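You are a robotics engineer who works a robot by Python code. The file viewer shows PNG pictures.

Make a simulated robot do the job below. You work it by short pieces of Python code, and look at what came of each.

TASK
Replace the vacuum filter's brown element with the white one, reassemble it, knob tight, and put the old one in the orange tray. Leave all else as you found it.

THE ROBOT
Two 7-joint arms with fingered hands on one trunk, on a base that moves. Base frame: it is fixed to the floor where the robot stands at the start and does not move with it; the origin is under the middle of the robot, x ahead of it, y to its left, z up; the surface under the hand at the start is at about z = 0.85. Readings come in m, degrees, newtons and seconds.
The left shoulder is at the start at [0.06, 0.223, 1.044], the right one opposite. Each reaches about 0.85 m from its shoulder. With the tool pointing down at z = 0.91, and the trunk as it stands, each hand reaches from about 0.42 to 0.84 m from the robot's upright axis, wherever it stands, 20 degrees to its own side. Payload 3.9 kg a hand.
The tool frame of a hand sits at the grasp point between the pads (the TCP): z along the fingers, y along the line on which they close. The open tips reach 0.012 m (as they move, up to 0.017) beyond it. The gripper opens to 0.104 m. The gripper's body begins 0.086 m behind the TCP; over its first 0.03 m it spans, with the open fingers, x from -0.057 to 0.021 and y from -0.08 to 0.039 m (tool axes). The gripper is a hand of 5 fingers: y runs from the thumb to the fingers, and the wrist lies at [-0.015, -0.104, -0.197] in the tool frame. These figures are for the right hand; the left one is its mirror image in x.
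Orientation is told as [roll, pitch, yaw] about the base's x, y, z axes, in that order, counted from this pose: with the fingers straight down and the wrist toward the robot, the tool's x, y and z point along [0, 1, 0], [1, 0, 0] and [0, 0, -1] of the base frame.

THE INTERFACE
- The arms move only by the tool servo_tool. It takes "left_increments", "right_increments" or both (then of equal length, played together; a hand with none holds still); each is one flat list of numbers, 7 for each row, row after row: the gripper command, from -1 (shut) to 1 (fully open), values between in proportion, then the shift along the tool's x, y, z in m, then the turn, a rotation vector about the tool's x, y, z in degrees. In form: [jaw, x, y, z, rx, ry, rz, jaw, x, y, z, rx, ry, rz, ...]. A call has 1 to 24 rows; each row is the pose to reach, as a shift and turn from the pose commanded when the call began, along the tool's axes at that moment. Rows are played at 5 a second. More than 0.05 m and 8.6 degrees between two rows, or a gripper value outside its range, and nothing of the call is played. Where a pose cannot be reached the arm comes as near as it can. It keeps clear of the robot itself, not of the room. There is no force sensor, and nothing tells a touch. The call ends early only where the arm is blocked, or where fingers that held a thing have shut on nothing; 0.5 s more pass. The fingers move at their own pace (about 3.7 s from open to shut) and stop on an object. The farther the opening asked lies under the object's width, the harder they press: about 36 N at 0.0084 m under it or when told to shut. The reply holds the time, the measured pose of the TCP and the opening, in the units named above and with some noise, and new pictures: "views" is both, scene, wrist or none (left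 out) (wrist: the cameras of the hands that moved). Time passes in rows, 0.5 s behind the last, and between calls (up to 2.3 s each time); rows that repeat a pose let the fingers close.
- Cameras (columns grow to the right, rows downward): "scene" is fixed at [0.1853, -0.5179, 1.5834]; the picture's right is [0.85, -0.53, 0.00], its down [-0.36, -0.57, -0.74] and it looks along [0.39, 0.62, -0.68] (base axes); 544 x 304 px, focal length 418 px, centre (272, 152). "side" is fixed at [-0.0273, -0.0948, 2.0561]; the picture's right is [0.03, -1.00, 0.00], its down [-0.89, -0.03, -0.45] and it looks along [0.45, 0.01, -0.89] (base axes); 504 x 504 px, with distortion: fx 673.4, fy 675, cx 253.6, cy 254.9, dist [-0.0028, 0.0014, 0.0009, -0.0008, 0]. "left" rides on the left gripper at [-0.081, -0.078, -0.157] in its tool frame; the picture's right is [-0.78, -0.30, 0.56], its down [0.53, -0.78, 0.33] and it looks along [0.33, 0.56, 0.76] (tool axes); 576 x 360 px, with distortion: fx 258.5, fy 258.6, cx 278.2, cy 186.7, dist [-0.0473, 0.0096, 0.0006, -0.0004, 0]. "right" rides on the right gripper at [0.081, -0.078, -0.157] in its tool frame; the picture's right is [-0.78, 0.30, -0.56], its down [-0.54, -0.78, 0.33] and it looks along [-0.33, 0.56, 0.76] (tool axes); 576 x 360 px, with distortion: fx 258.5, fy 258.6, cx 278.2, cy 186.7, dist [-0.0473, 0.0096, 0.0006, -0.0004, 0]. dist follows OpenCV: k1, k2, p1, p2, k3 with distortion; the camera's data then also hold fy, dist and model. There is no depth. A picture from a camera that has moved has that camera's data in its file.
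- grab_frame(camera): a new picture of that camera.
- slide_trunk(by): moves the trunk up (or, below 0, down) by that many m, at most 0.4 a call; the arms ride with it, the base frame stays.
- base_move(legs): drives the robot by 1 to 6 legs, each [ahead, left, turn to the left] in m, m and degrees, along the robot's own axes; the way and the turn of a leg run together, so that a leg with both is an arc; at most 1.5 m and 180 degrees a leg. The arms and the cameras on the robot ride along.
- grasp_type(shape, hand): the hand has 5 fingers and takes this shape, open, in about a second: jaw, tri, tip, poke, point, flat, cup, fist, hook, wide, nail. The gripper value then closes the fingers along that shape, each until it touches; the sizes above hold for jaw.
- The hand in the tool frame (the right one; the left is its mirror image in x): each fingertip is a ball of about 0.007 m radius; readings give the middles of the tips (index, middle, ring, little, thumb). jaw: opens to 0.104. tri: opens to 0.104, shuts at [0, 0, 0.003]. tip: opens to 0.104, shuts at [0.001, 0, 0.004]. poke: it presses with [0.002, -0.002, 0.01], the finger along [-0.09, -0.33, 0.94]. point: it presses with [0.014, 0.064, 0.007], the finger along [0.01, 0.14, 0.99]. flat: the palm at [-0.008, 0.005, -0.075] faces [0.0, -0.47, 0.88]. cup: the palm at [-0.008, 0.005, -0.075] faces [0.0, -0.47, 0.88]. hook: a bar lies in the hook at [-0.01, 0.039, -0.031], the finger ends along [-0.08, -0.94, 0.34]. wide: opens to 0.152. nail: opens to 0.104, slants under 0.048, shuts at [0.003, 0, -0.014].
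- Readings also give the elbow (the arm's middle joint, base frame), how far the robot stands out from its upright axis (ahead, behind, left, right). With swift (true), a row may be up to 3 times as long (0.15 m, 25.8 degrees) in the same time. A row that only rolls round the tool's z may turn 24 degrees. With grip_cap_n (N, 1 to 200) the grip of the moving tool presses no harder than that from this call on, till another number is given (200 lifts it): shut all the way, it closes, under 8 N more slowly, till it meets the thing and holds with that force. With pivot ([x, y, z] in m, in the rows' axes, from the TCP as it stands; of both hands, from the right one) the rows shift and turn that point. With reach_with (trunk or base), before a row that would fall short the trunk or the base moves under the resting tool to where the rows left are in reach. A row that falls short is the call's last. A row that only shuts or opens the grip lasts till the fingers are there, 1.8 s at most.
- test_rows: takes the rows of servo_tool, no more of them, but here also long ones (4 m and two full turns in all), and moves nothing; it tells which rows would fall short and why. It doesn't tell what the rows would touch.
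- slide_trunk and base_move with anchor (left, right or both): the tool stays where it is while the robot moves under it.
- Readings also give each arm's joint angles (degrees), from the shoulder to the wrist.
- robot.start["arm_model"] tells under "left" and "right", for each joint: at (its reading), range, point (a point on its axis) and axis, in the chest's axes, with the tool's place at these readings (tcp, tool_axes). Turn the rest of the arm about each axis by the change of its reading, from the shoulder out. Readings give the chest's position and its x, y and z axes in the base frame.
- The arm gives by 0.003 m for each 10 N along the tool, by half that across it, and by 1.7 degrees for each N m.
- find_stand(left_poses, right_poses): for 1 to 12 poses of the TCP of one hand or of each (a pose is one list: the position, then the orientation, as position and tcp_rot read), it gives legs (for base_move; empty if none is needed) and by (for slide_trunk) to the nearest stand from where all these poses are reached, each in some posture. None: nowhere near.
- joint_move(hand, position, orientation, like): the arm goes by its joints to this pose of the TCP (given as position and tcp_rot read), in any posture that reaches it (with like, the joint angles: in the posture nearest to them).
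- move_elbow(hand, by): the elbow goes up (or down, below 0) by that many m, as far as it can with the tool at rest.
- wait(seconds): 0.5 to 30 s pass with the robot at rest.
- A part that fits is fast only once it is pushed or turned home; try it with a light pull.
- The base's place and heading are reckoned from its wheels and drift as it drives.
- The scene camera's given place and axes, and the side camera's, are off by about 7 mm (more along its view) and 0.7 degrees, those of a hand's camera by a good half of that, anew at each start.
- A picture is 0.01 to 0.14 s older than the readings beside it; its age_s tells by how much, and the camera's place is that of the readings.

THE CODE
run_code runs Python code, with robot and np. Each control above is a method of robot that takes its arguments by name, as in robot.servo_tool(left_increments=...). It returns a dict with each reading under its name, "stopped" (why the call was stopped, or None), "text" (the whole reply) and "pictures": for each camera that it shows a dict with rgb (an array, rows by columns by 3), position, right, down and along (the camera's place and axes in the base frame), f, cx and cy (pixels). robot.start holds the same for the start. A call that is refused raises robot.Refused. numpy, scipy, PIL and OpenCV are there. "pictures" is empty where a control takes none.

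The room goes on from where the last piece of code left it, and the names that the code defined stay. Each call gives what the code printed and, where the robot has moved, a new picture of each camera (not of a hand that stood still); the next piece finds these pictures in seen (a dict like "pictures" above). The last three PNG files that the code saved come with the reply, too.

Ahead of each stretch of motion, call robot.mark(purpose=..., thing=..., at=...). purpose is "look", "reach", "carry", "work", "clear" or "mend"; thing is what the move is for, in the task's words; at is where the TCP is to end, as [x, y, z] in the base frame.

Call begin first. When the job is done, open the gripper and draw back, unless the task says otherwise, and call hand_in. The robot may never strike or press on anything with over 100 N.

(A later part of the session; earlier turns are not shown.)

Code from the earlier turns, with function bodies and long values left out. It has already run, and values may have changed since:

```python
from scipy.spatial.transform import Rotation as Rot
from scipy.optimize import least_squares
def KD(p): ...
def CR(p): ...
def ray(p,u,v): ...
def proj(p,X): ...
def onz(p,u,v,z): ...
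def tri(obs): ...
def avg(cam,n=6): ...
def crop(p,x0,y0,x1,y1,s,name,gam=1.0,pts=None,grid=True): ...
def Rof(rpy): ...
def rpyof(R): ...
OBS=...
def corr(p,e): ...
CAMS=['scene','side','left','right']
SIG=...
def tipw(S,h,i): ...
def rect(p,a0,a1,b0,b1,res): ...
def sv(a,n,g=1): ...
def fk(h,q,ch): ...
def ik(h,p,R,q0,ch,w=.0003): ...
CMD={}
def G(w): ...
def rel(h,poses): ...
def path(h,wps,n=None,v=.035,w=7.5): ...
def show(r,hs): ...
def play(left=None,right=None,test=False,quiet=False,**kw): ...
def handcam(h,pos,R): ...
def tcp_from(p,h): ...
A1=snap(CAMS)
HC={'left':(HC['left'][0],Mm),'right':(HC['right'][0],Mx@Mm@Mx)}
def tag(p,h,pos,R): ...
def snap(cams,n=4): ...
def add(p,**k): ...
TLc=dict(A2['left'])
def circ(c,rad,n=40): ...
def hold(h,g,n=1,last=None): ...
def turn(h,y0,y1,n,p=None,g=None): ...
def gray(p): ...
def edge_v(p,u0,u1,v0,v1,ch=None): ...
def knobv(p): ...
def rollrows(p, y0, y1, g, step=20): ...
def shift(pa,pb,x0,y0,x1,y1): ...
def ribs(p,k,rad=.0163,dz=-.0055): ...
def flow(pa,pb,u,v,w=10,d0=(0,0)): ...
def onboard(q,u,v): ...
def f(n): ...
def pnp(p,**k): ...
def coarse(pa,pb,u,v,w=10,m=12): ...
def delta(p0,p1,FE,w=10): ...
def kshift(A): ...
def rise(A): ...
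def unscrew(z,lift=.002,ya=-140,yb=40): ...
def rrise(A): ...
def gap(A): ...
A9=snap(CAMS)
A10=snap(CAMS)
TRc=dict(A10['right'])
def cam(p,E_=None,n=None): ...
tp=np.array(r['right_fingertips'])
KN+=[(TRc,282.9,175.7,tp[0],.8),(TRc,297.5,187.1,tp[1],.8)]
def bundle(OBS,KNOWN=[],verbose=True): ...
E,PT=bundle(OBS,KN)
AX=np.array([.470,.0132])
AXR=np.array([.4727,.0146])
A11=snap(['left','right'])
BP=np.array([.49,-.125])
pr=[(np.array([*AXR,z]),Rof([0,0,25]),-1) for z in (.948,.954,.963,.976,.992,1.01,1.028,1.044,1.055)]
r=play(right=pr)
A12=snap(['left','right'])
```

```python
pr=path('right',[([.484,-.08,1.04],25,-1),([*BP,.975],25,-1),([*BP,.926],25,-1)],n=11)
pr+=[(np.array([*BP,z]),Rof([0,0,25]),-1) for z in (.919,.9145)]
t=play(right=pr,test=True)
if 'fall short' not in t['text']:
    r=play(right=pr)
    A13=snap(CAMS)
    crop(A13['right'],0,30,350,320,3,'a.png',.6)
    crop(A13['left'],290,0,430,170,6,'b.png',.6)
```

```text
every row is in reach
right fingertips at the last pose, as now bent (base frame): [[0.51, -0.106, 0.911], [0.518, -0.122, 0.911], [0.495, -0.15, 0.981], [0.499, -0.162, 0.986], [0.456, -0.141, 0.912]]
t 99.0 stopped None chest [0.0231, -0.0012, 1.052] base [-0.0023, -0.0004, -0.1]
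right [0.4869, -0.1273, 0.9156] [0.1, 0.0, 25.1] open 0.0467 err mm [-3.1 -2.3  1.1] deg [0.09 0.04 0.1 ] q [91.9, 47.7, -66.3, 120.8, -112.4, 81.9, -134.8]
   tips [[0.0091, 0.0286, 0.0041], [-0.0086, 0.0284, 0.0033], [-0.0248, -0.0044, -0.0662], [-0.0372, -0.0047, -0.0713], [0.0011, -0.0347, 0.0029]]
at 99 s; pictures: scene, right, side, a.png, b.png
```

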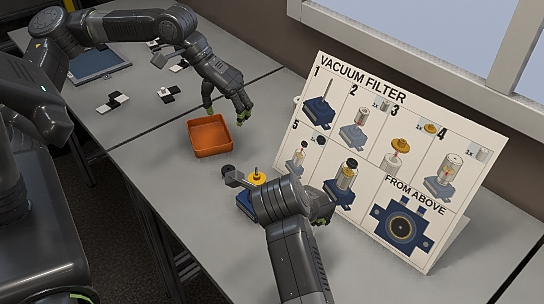

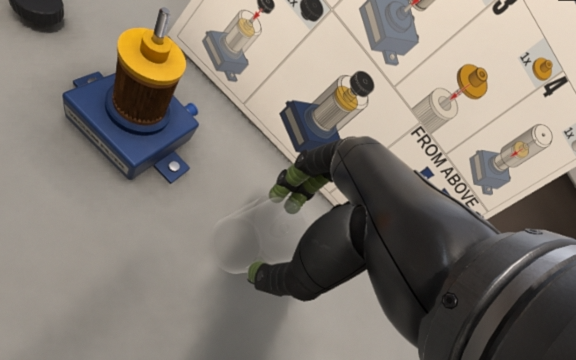

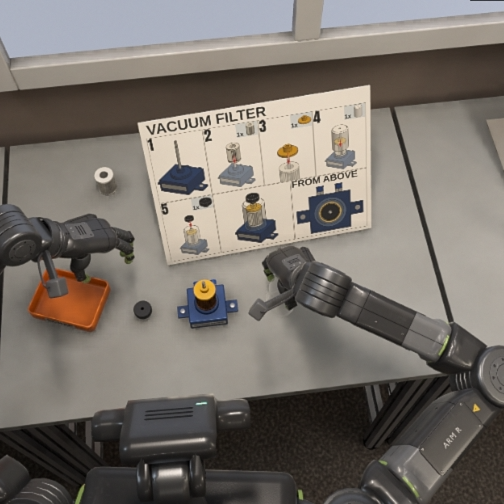

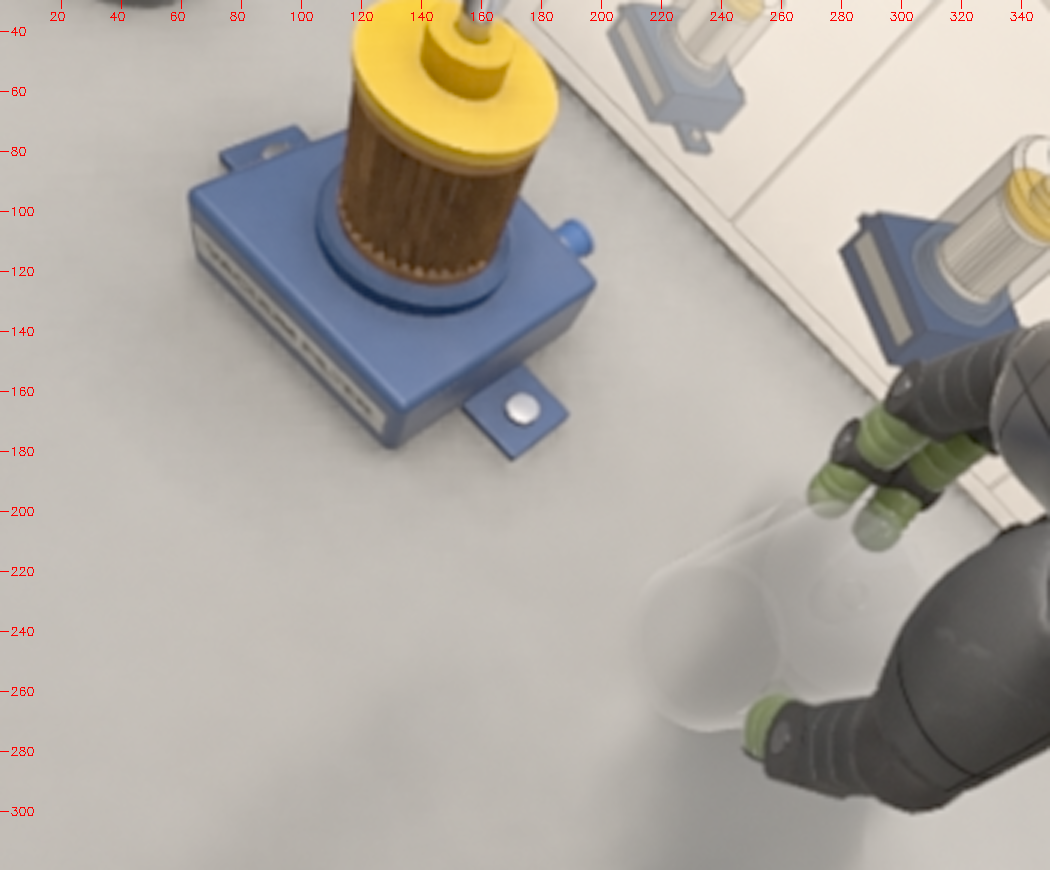

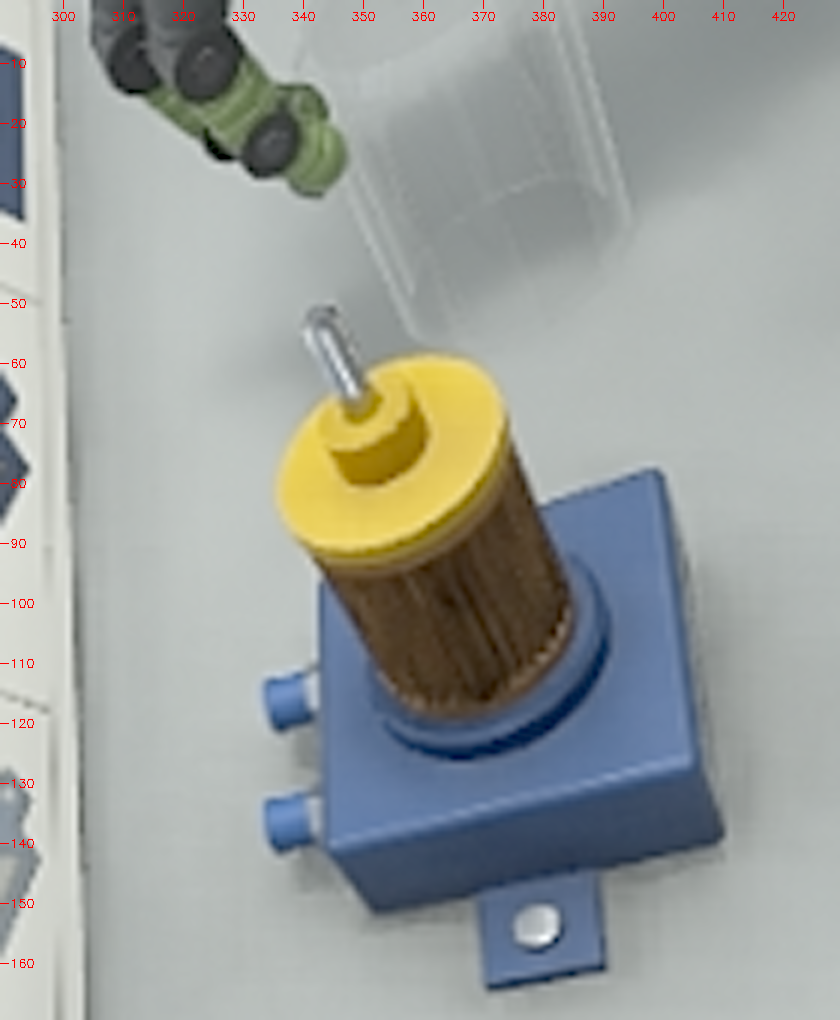

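```python
add(A13['right'],boltR=(173.6,165.5),bNL=(62.2,93.6),bNR=(131.5,166.3),bFR=(198.5,123.5),gNR=(130,179.5),tRN=(170,182.7),tRF=(189.5,167.5),gNL=(65.5,116.3))
add(A12['right'],boltL=(168.7,232.3),boltR=(218.1,280.5),bFL=(198.9,217.7),bNL=(159.1,257.3),bNR=(200,295.3),BL=(207.7,176.7))
E,PT=bundle(OBS,KN)
mod=np.vstack([circ([*AX,.9425],.0195),circ([*AX,.9395],.0195),circ([*AX,.9425],.008,20),circ([*AX,.9525],.008,20),circ([*AX,.8885],.019),circ([*AX,.974],.0025,10)])
crop(A13['right'],100,0,200,135,8,'a.png',.8,proj(cam(A13['right']),mod))
crop(A9['left'],225,0,335,110,9,'b.png',.8,proj(cam(A9['left']),mod))
crop(A12['right'],215,40,275,95,12,'c.png',.8,proj(cam(A12['right']),np.vstack([circ(PT['white'],.019),circ([*PT['white'][:2],.851],.019)])))
```

```text
cost 72.2965016767789 361 off [-1.6 -2.   0.2]
scene [-2.5 -1.2 -1.9] [0.74 0.47 0.07]
side [-1.3  0.2  2.9] [-0.5  0.1 -0.1]
left [-1.3  1.3 -0.7] [-0.18 -0.36 -0.04]
right [-0.1  0.7 -9.1] [0.45 0.02 0.35]
 n left [0.505 0.1   1.06 ] [-0.5  0.7 -0.7] [ 0.1   0.08 -0.03]
 n right [ 0.53  -0.185  1.055] [-0.6 -0.3 -0.7] [-0.13 -0.05  0.02]
 n left [0.47  0.013 1.   ] [ 0.4 -0.7 -0.4] [ 0.04 -0.02 -0.21]
 n right [ 0.57  -0.172  1.135] [ 0.4  0.5 -0.4] [ 0.06 -0.06 -0.07]
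 n left [0.47  0.013 0.978] [ 0.6 -0.   0.1] [ 0.03 -0.17  0.06]
 n left [0.47  0.013 1.018] [-0.5 -0.4 -0.4] [-0.04  0.    0.03]
 n right [0.471 0.014 1.   ] [-0.8  0.7 -0.2] [-0.09  0.09 -0.07]
 n right [ 0.49  -0.125  0.914] [ 0.2 -0.3  0.8] [0.16 0.11 0.1 ]
 n right [0.473 0.015 1.055] [ 0.5 -1.   0.6] [-0.18 -0.04  0.04]
 n left [0.49  0.185 0.985] [-0.2  0.4  0.9] [-0.09  0.14  0.16]
 n left [0.46  0.135 0.872] [0.6 0.2 0.4] [ 0.03 -0.11 -0.05]
 n left [0.581 0.239 1.086] [-0.1  0.2 -0.3] [ 0.07  0.03 -0.03]
knob [0.4701 0.0129 0.9798] [0.5 0.5 1.1]
boltR [ 0.4774 -0.0344  0.8573] [0.6 0.6 1.3]
bNR [ 0.4409 -0.0268  0.8798] [0.5 0.6 1.1]
bFR [ 0.51   -0.0164  0.881 ] [0.6 0.6 1.4]
bNL [0.4306 0.042  0.8799] [0.5 0.5 1.1]
tRN [ 0.4673 -0.0459  0.853 ] [0.6 0.6 1.5]
tRF [ 0.4908 -0.0422  0.8538] [0.6 0.6 1.6]
tLF [0.4726 0.0719 0.8553] [0.6 0.5 1.7]
BL [0.5602 0.0973 0.8548] [0.6 0.6 1.4]
TL [0.7076 0.1323 1.1144] [2.3 0.8 2. ]
TR [ 0.8019 -0.2761  1.1156] [2.4 1.5 2.1]
BR [ 0.6567 -0.3106  0.8548] [1.7 1.4 2.9]
white [0.7426 0.2402 0.8977] [2.2 1.2 2.7]
boltL [0.463  0.0601 0.8563] [0.6 0.5 1.3]
bFL [0.4989 0.0529 0.8812] [0.6 0.5 1.3]
tLN [0.4501 0.0676 0.8524] [0.8 0.6 2.4]
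gNR [ 0.4413 -0.0272  0.8528] [0.6 0.7 1.6]
gFR [ 0.5089 -0.0177  0.8547] [0.8 1.  2.6]
gNL [0.4307 0.0417 0.8503] [0.5 0.5 1.2]
gFL [0.4995 0.0522 0.8499] [0.7 0.6 1.5]
rod [0.4702 0.0135 0.9735] [0.6 0.6 1.1]
knob2 [0.4602 0.1351 0.8707] [0.7 0.6 1.8]
at 99 s; pictures: a.png, b.png, c.png
```

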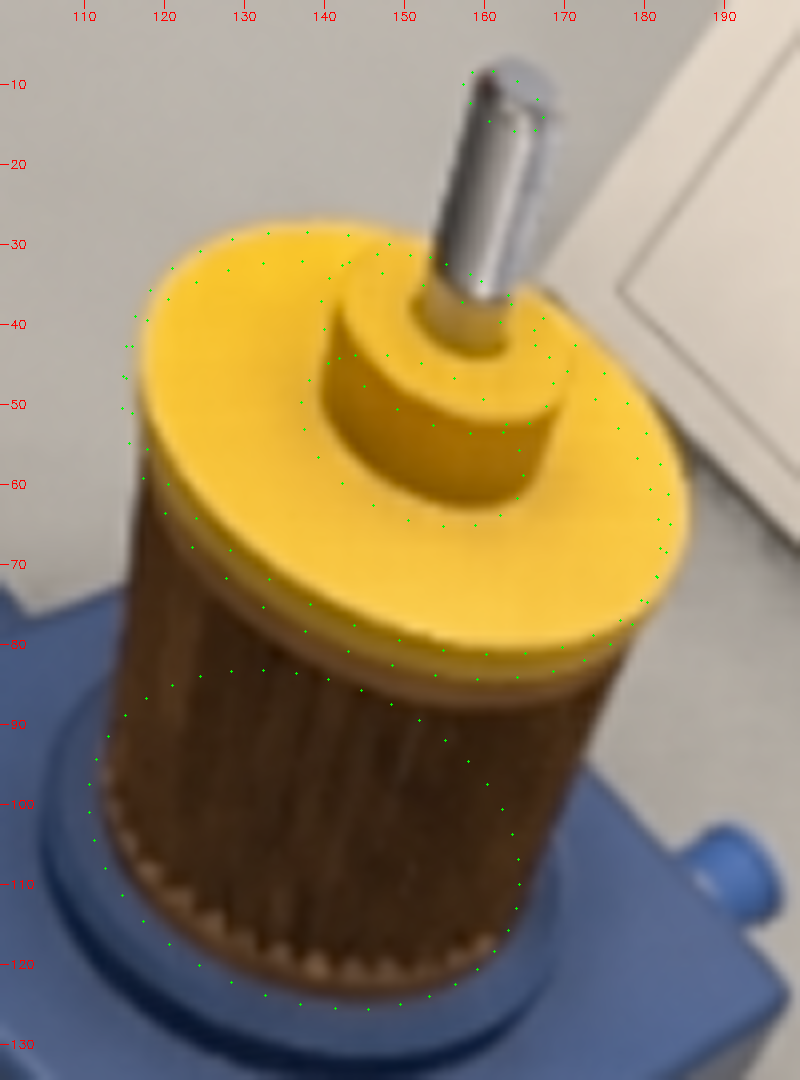

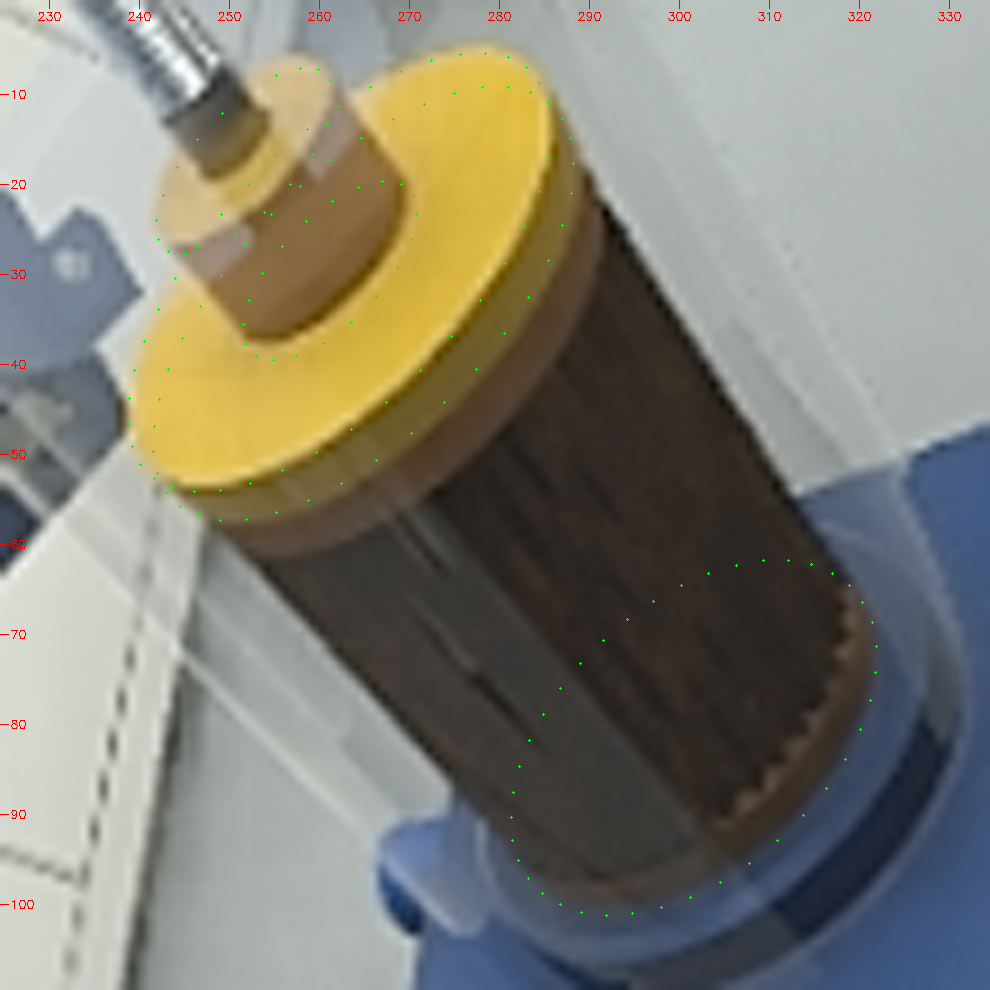

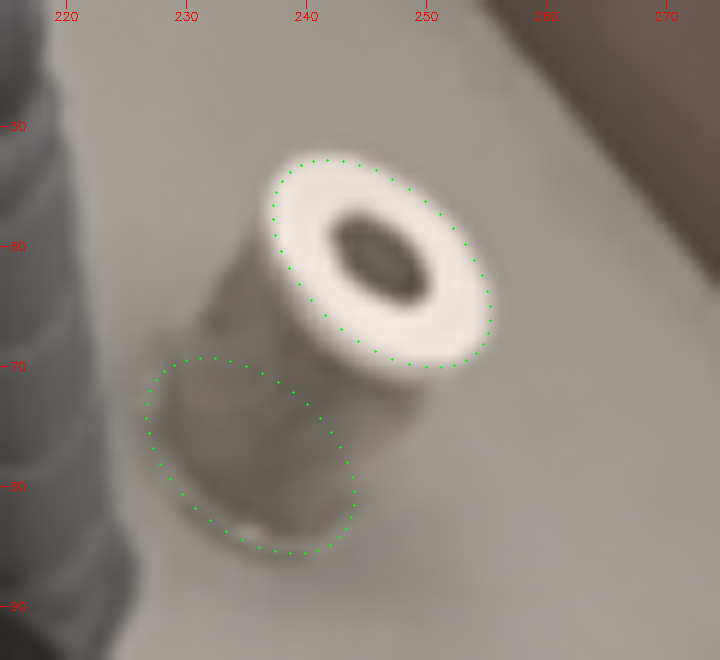

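```python
def intool(T,u,v,z): return onz(cam(T),u,v,z)
print('rod in right tool',intool(TRc,298.3,221.8,.945-.9735),'knob in left tool',intool(TLc,280.2,230.6,0.0))
robot.mark(purpose='clear',thing='clear bowl',at=[*map(float,BP),.95])
r=play(right=hold('right',G(.072))+[(np.array([*BP,z]),Rof([0,0,25]),G(.072)) for z in (.922,.936,.955)],quiet=True)
robot.mark(purpose='reach',thing='yellow cap',at=[*map(float,AXR),.954])
pr=path('right',[([.484,-.08,1.0],25,G(.05)),([.472,.0143,.995],25,G(.032)),([.472,.0143,.965],25,G(.03)),([.472,.0143,.9545],25,G(.03))],n=13)
r=play(right=pr)
A14=snap(['left','right'])
crop(A14['right'],200,160,340,300,7,'a.png',.6)
crop(A14['left'],300,20,400,130,9,'b.png',.6)
```

```text
rod in right tool [ 0.00024587 -0.00116884 -0.0285    ] knob in left tool [-0.00037199  0.00176614  0.        ]
t 104.2 stopped None chest [0.0228, 0.002, 1.0515] base [-0.0023, -0.0004, -0.1]
right [0.47, 0.0138, 0.9558] [0.1, 0.0, 25.1] open 0.0293 err mm [-2.  -0.5  1.3] deg [0.09 0.04 0.1 ] q [101.6, 22.9, -70.8, 113.0, -114.3, 90.7, -118.9]
   tips [[0.0082, 0.022, 0.004], [-0.0096, 0.0223, 0.0043], [-0.0249, -0.0079, -0.0556], [-0.037, -0.0079, -0.0621], [-0.0001, -0.023, 0.003]]
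at 104 s; pictures: scene, right, side, a.png, b.png
```

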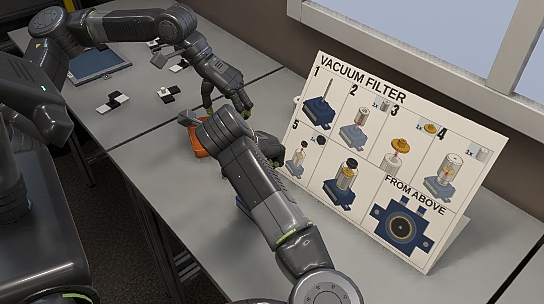

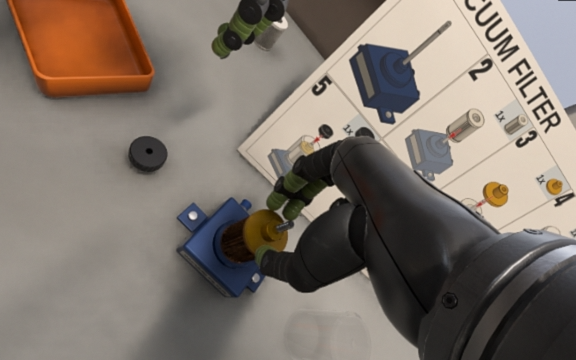

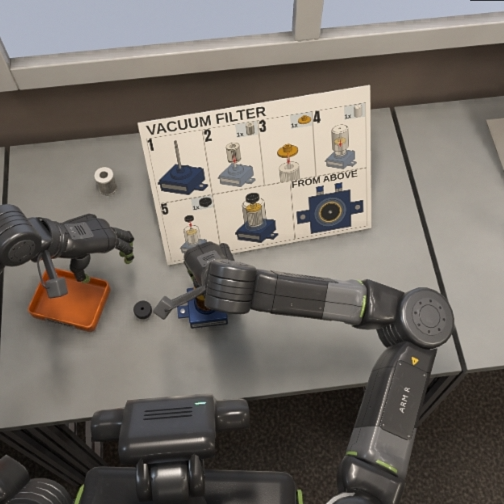

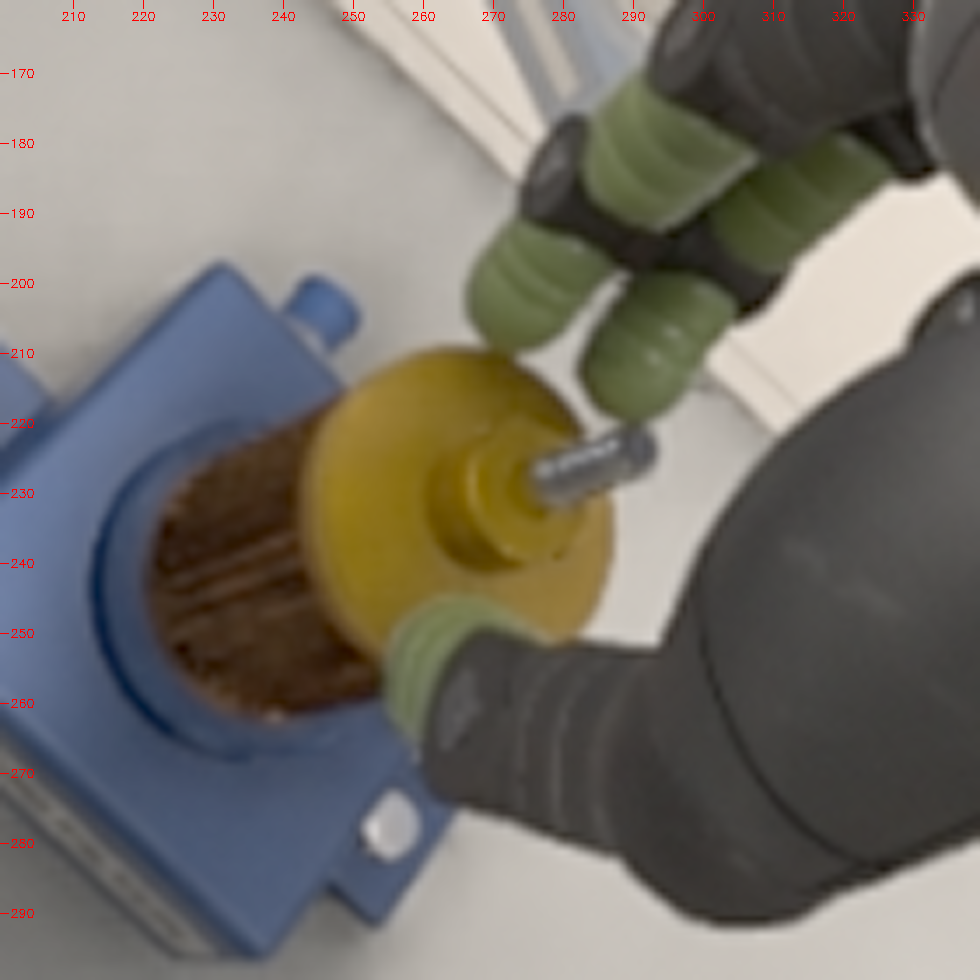

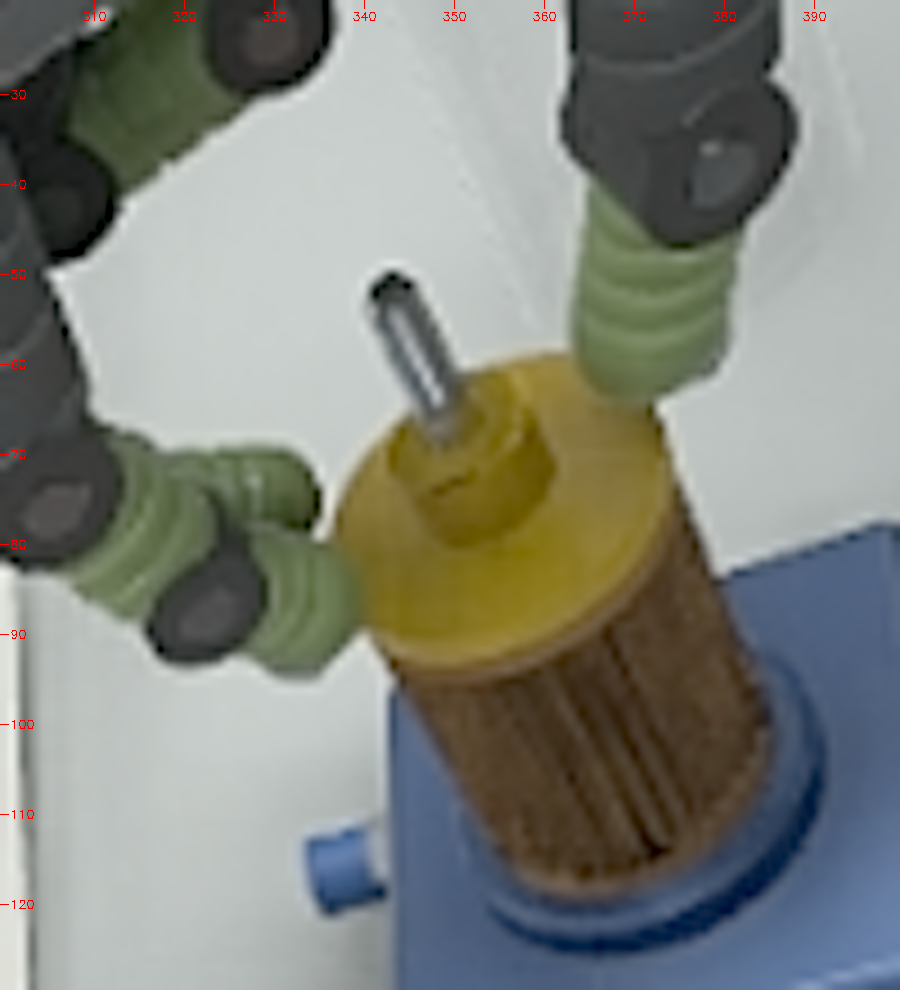

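```python
tp=np.array(r['right_fingertips']); Rr=CMD['right']['R']
ql=cam(A14['left'],E,A10['left']['n']); d0=np.array([343,52.3])-proj(ql,PT['rod'])[0]; print(d0)
def f(x):
    p=CMD['right']['p']+x
    return np.concatenate([proj(cam(TRc),Rr.T@(PT['rod']-p))[0]-[289.7,224.4],(proj(ql,p+tp[[0,1,4]]@Rr.T)+d0-[(332,86.5),(328,75.7),(371,57)]).ravel()*.5])
s=least_squares(f,np.zeros(3),x_scale=.001); print(s.x*1000,s.fun.round(1), Rr.T@(PT['rod']-CMD['right']['p']-s.x))
pnp(A14['right'],boltR=(255.3,277.3),bFL=(231.3,196.5),bNR=(236.7,296.7),tRN=(253.5,292),rod=(289.7,224.4))
```

```text
[ 0.12046923 -0.45439691]
[ 0.33237177 -1.29767559 -1.12697707] [-0.1 -0.   0.1  0.4 -0.3  0.4  0.2 -0.5] [ 0.00130034 -0.00172483 -0.0200786 ]
pnp [0.34 1.09 0.72] [-0.25  0.09 -0.11] 0.85
at 104 s; pictures: none, as the robot has not moved
```

```python
CP=np.array([.4715,.0143,.9542])
r=play(right=[(CP,Rof([0,0,25]),G(.022))]+[(CP,Rof([0,0,25]),-1)]*2,grip_cap_n=9)
A15=snap(['left','right'])
crop(A15['right'],200,160,340,300,7,'a.png',.6)
crop(A15['left'],300,20,400,130,9,'b.png',.6)
```

```text
t 106.6 stopped None chest [0.0224, 0.0018, 1.0515] base [-0.0023, -0.0004, -0.1]
right [0.4694, 0.0136, 0.9548] [0.1, 0.0, 25.1] open 0.0127 err mm [-2.1 -0.7  0.6] deg [0.09 0.04 0.1 ] q [101.6, 22.9, -70.8, 113.1, -114.3, 90.8, -118.8]
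   tips [[0.0089, 0.0103, 0.0028], [-0.0079, 0.0105, 0.0025], [-0.0247, -0.0059, -0.0639], [-0.0363, -0.0056, -0.0694], [0.0012, -0.0117, 0.0028]]
at 107 s; pictures: scene, right, side, a.png, b.png
```

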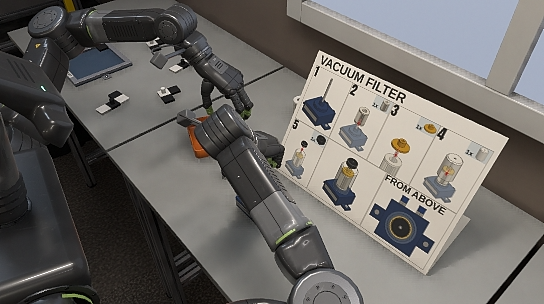

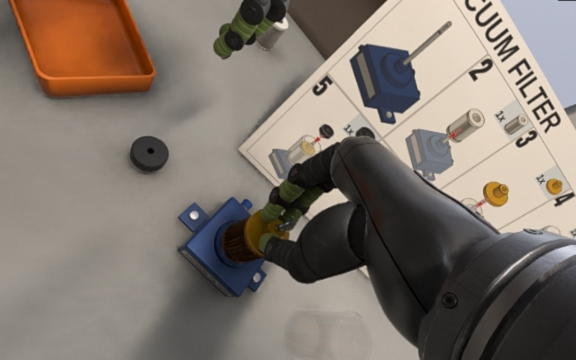

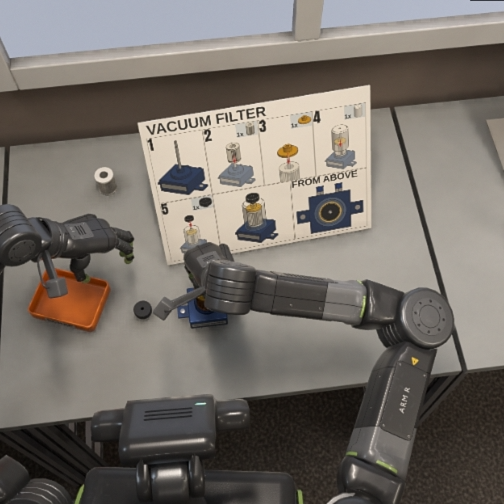

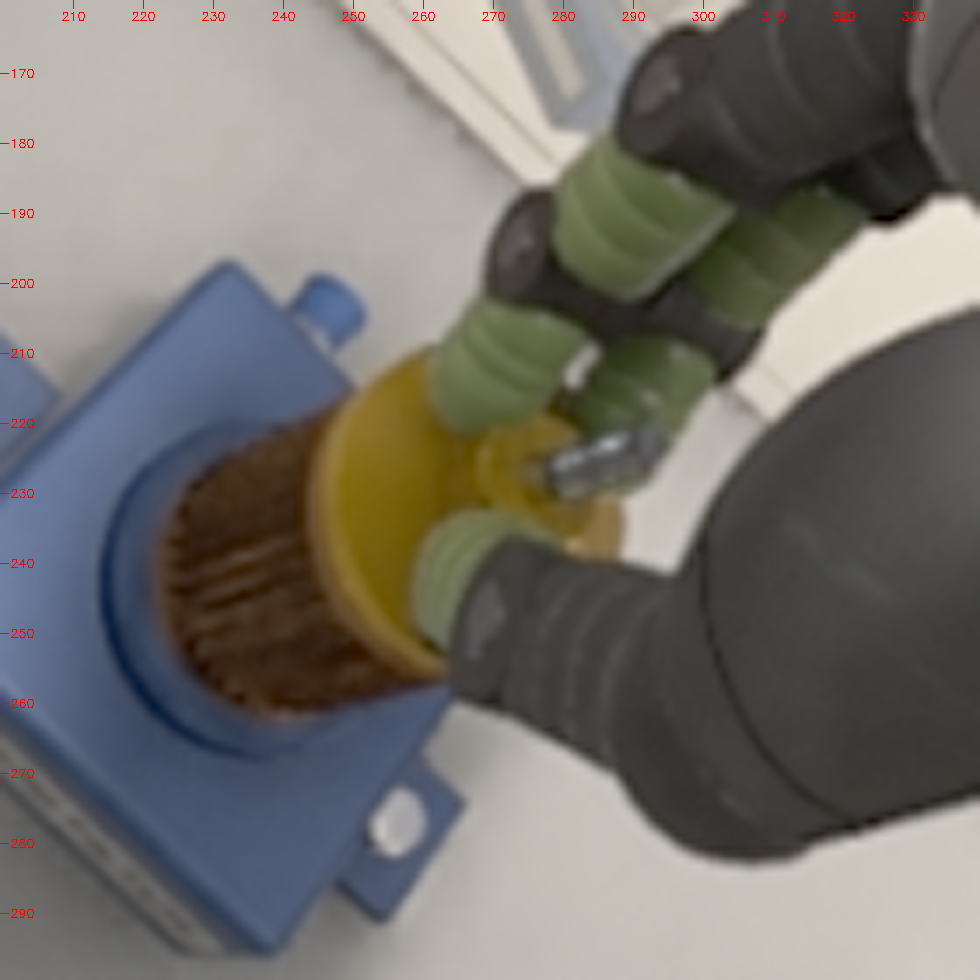

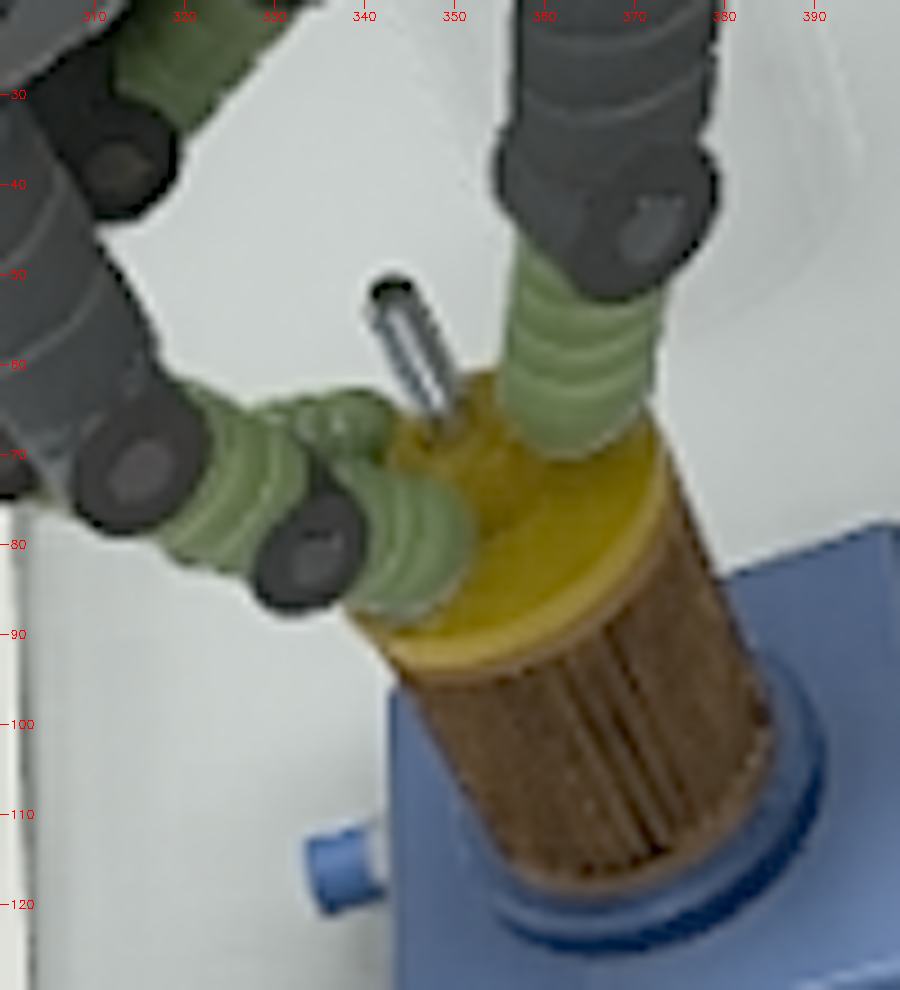

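```python
robot.mark(purpose='carry',thing='yellow cap',at=[.52,-.17,1.04])
r=play(right=[(CP+[0,0,z],Rof([0,0,25]),-1) for z in (.003,.008,.014,.02)])
A16=snap(['left','right'])
crop(A16['right'],200,160,340,300,7,'a.png',.6)
crop(A16['left'],300,10,400,130,8,'b.png',.6)
```

```text
t 107.8 stopped None chest [0.0225, 0.0019, 1.0515] base [-0.0023, -0.0004, -0.1]
right [0.4683, 0.0147, 0.974] [0.1, 0.0, 25.1] open 0.0111 err mm [-3.2  0.4 -0.2] deg [0.09 0.04 0.1 ] q [103.5, 22.3, -69.5, 111.8, -112.1, 92.0, -119.4]
   tips [[0.0076, 0.01, 0.0031], [-0.0089, 0.0111, 0.0029], [-0.0257, -0.0048, -0.0665], [-0.0371, -0.0057, -0.0694], [0.0012, -0.0117, 0.0028]]
at 108 s; pictures: scene, right, side, a.png, b.png
```

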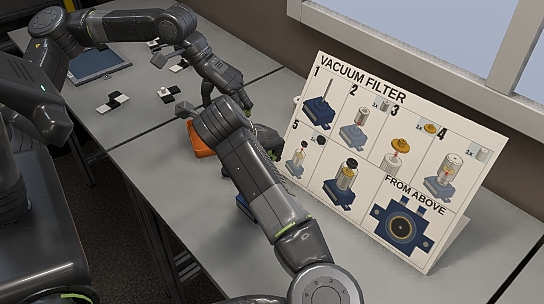

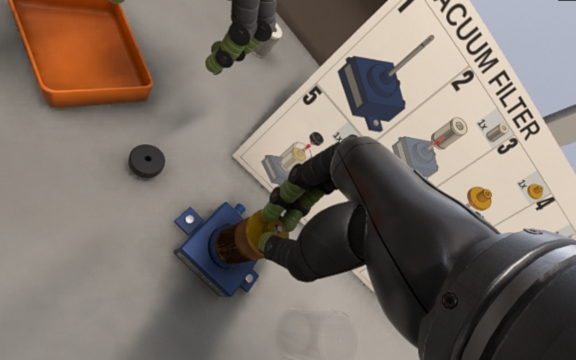

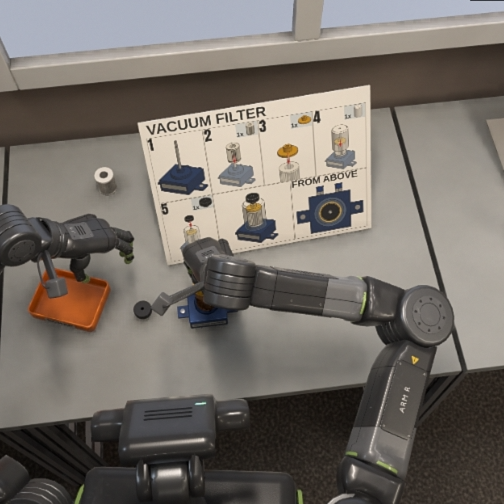

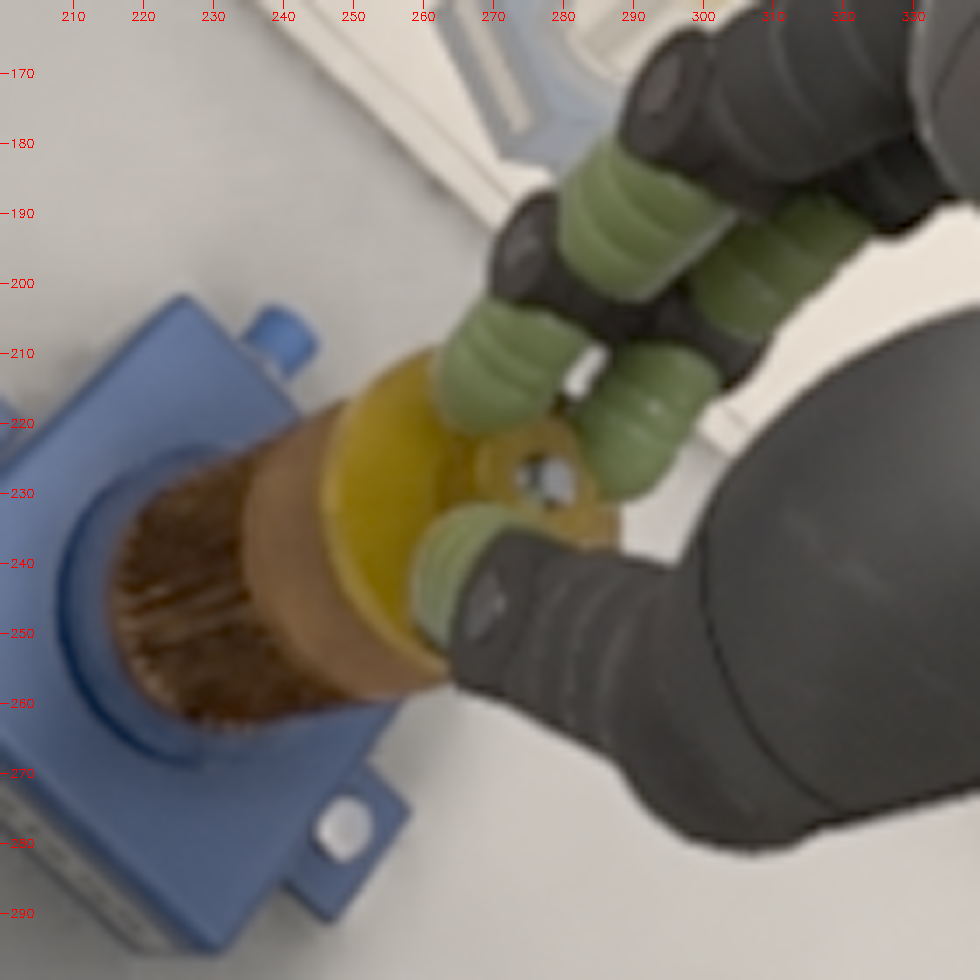

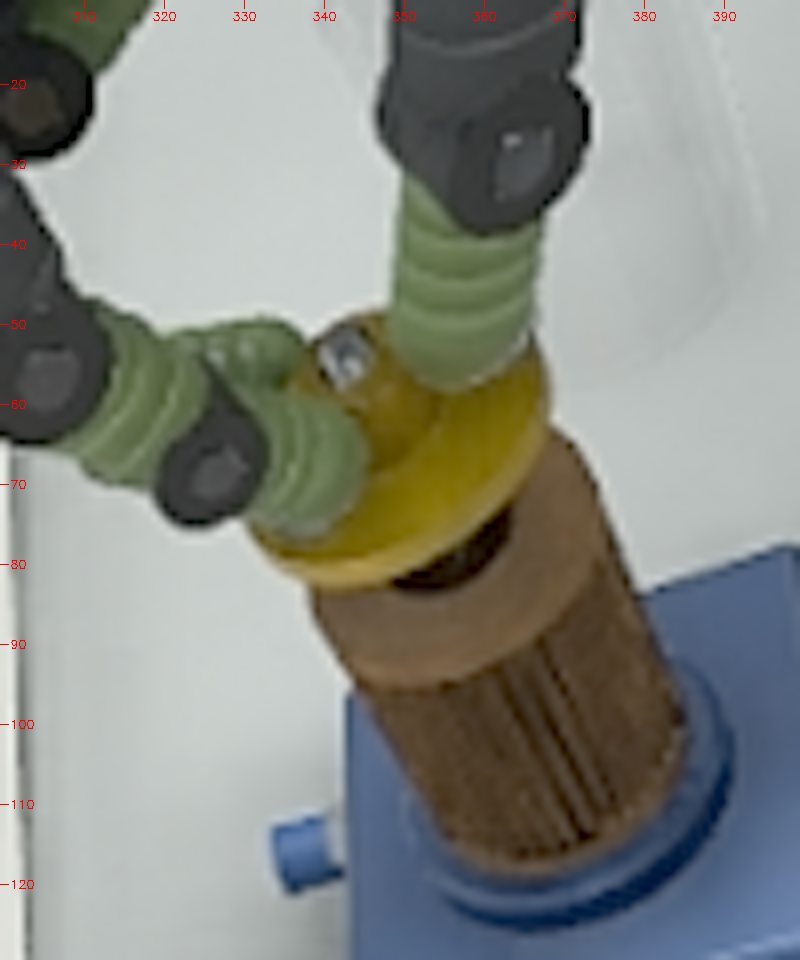

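```python
r=play(right=[(CP+[0,0,z],Rof([0,0,25]),-1) for z in (.026,.033,.040,.046)])
A17=snap(['left','right'])
crop(A17['right'],200,160,340,300,7,'a.png',.6)
crop(A17['left'],290,0,390,120,8,'b.png',.6)
```

```text
t 109.5 stopped None chest [0.0228, 0.0021, 1.0515] base [-0.0023, -0.0004, -0.1]
right [0.4698, 0.0136, 1.0027] [0.1, 0.0, 25.1] open 0.0111 err mm [-1.7 -0.7  2.5] deg [0.09 0.04 0.1 ] q [106.4, 21.7, -67.6, 109.7, -109.0, 93.6, -120.7]
   tips [[0.0076, 0.01, 0.0031], [-0.0089, 0.0111, 0.0029], [-0.0257, -0.0048, -0.0665], [-0.0371, -0.0057, -0.0694], [0.0008, -0.0112, 0.001]]
at 110 s; pictures: scene, right, side, a.png, b.png
```

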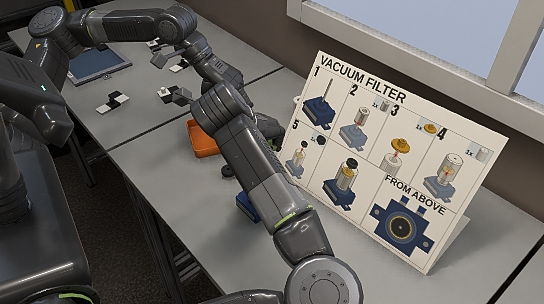

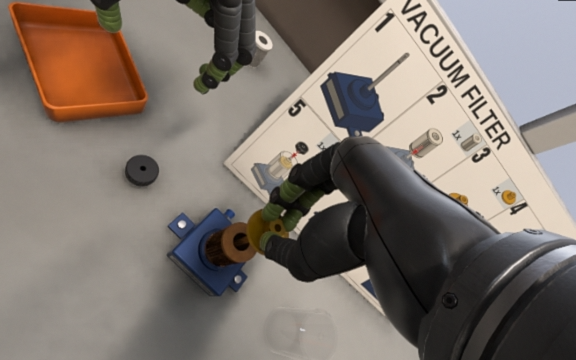

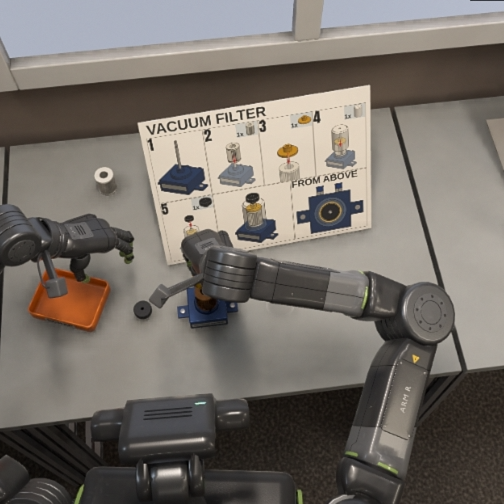

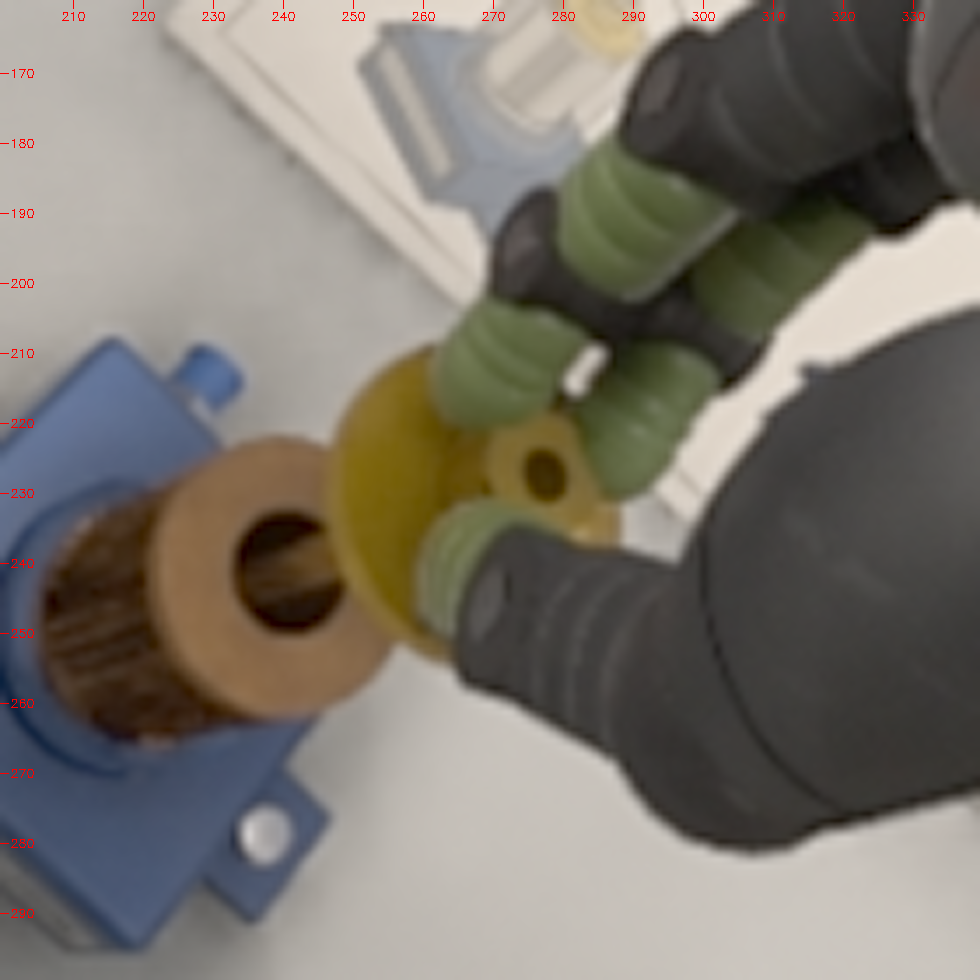

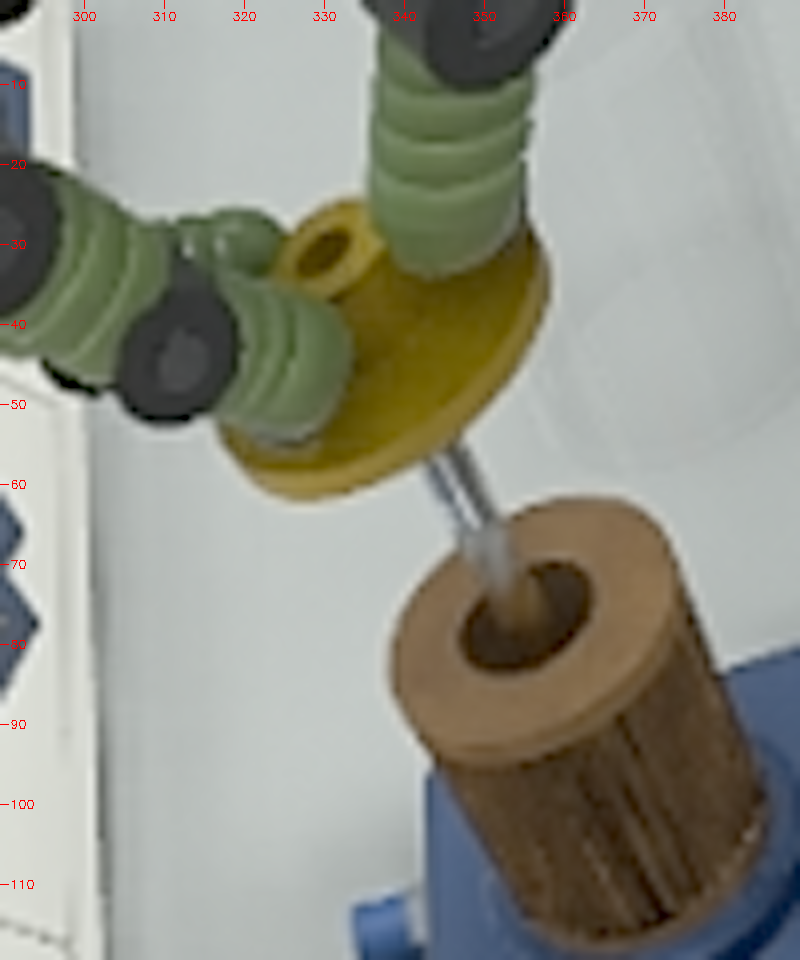

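```python
robot.mark(purpose='reach',thing='brown element',at=[*map(float,AX),.929])
pr=path('right',[([.485,-.06,1.015],27,-1),([.51,-.185,1.02],33,-1)],n=9); pr+=[pr[-1]]*4
pl=hold('left',G(.065),2)+path('left',[([.478,.07,1.012],-55,G(.065)),([*AX,1.0],-55,G(.065))],n=11)
t=play(pl,pr,test=True)
if 'fall short' not in t['text']:
    r=play(pl,pr)
    A18=snap(['left','right'])
    crop(np.hstack([A['right']['rgb'][200:265,235:300] for A in (A16,A17,A18)]),0,0,195,65,7,'a.png',.6,grid=False)
    crop(A18['left'],230,160,420,320,5,'b.png',.6,proj(cam(A18['left']),np.vstack([circ([*AX,.9395],.019),[PT['rod']]])))
    print(flow(A17['right'],A18['right'],277,227,6))
```

```text
every row is in reach
left fingertips at the last pose, as now bent (base frame): [[0.484, -0.023, 0.998], [0.498, -0.014, 0.998], [0.486, 0.034, 1.057], [0.495, 0.042, 1.064], [0.446, 0.047, 0.999]]
right fingertips at the last pose, as now bent (base frame): [[0.512, -0.174, 1.018], [0.522, -0.188, 1.018], [0.518, -0.209, 1.087], [0.523, -0.22, 1.091], [0.498, -0.191, 1.019]]
t 113.2 stopped None chest [0.0234, -0.0017, 1.0508] base [-0.0023, -0.0004, -0.1]
left [0.4692, 0.0138, 1.0014] [-0.2, 0.0, -55.0] open 0.0645 err mm [-0.8  0.6  1.4] deg [-0.11  0.16  0.  ] q [132.5, 33.5, -101.1, 106.8, 106.2, -54.1, 19.3]
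   tips [[-0.0087, 0.0393, 0.0044], [0.0088, 0.0385, 0.0032], [0.0252, -0.0079, -0.0549], [0.0367, -0.0073, -0.0616], [0.0, -0.0395, 0.0029]]
right [0.5071, -0.1875, 1.0202] [0.2, -0.1, 32.9] open 0.011 err mm [-2.9 -2.5  0.2] deg [ 0.22  0.02 -0.1 ] q [99.9, 50.6, -55.9, 107.2, -94.7, 88.3, -157.5]
   tips [[0.0076, 0.01, 0.0031], [-0.0089, 0.0111, 0.0029], [-0.0257, -0.0048, -0.0665], [-0.0371, -0.0057, -0.0694], [-0.0005, -0.0118, 0.0017]]
(array([0.07672119, 0.9058075 ], dtype=float32), 0.9537689831629941)
at 113 s; pictures: scene, right, left, side, a.png, b.png
```

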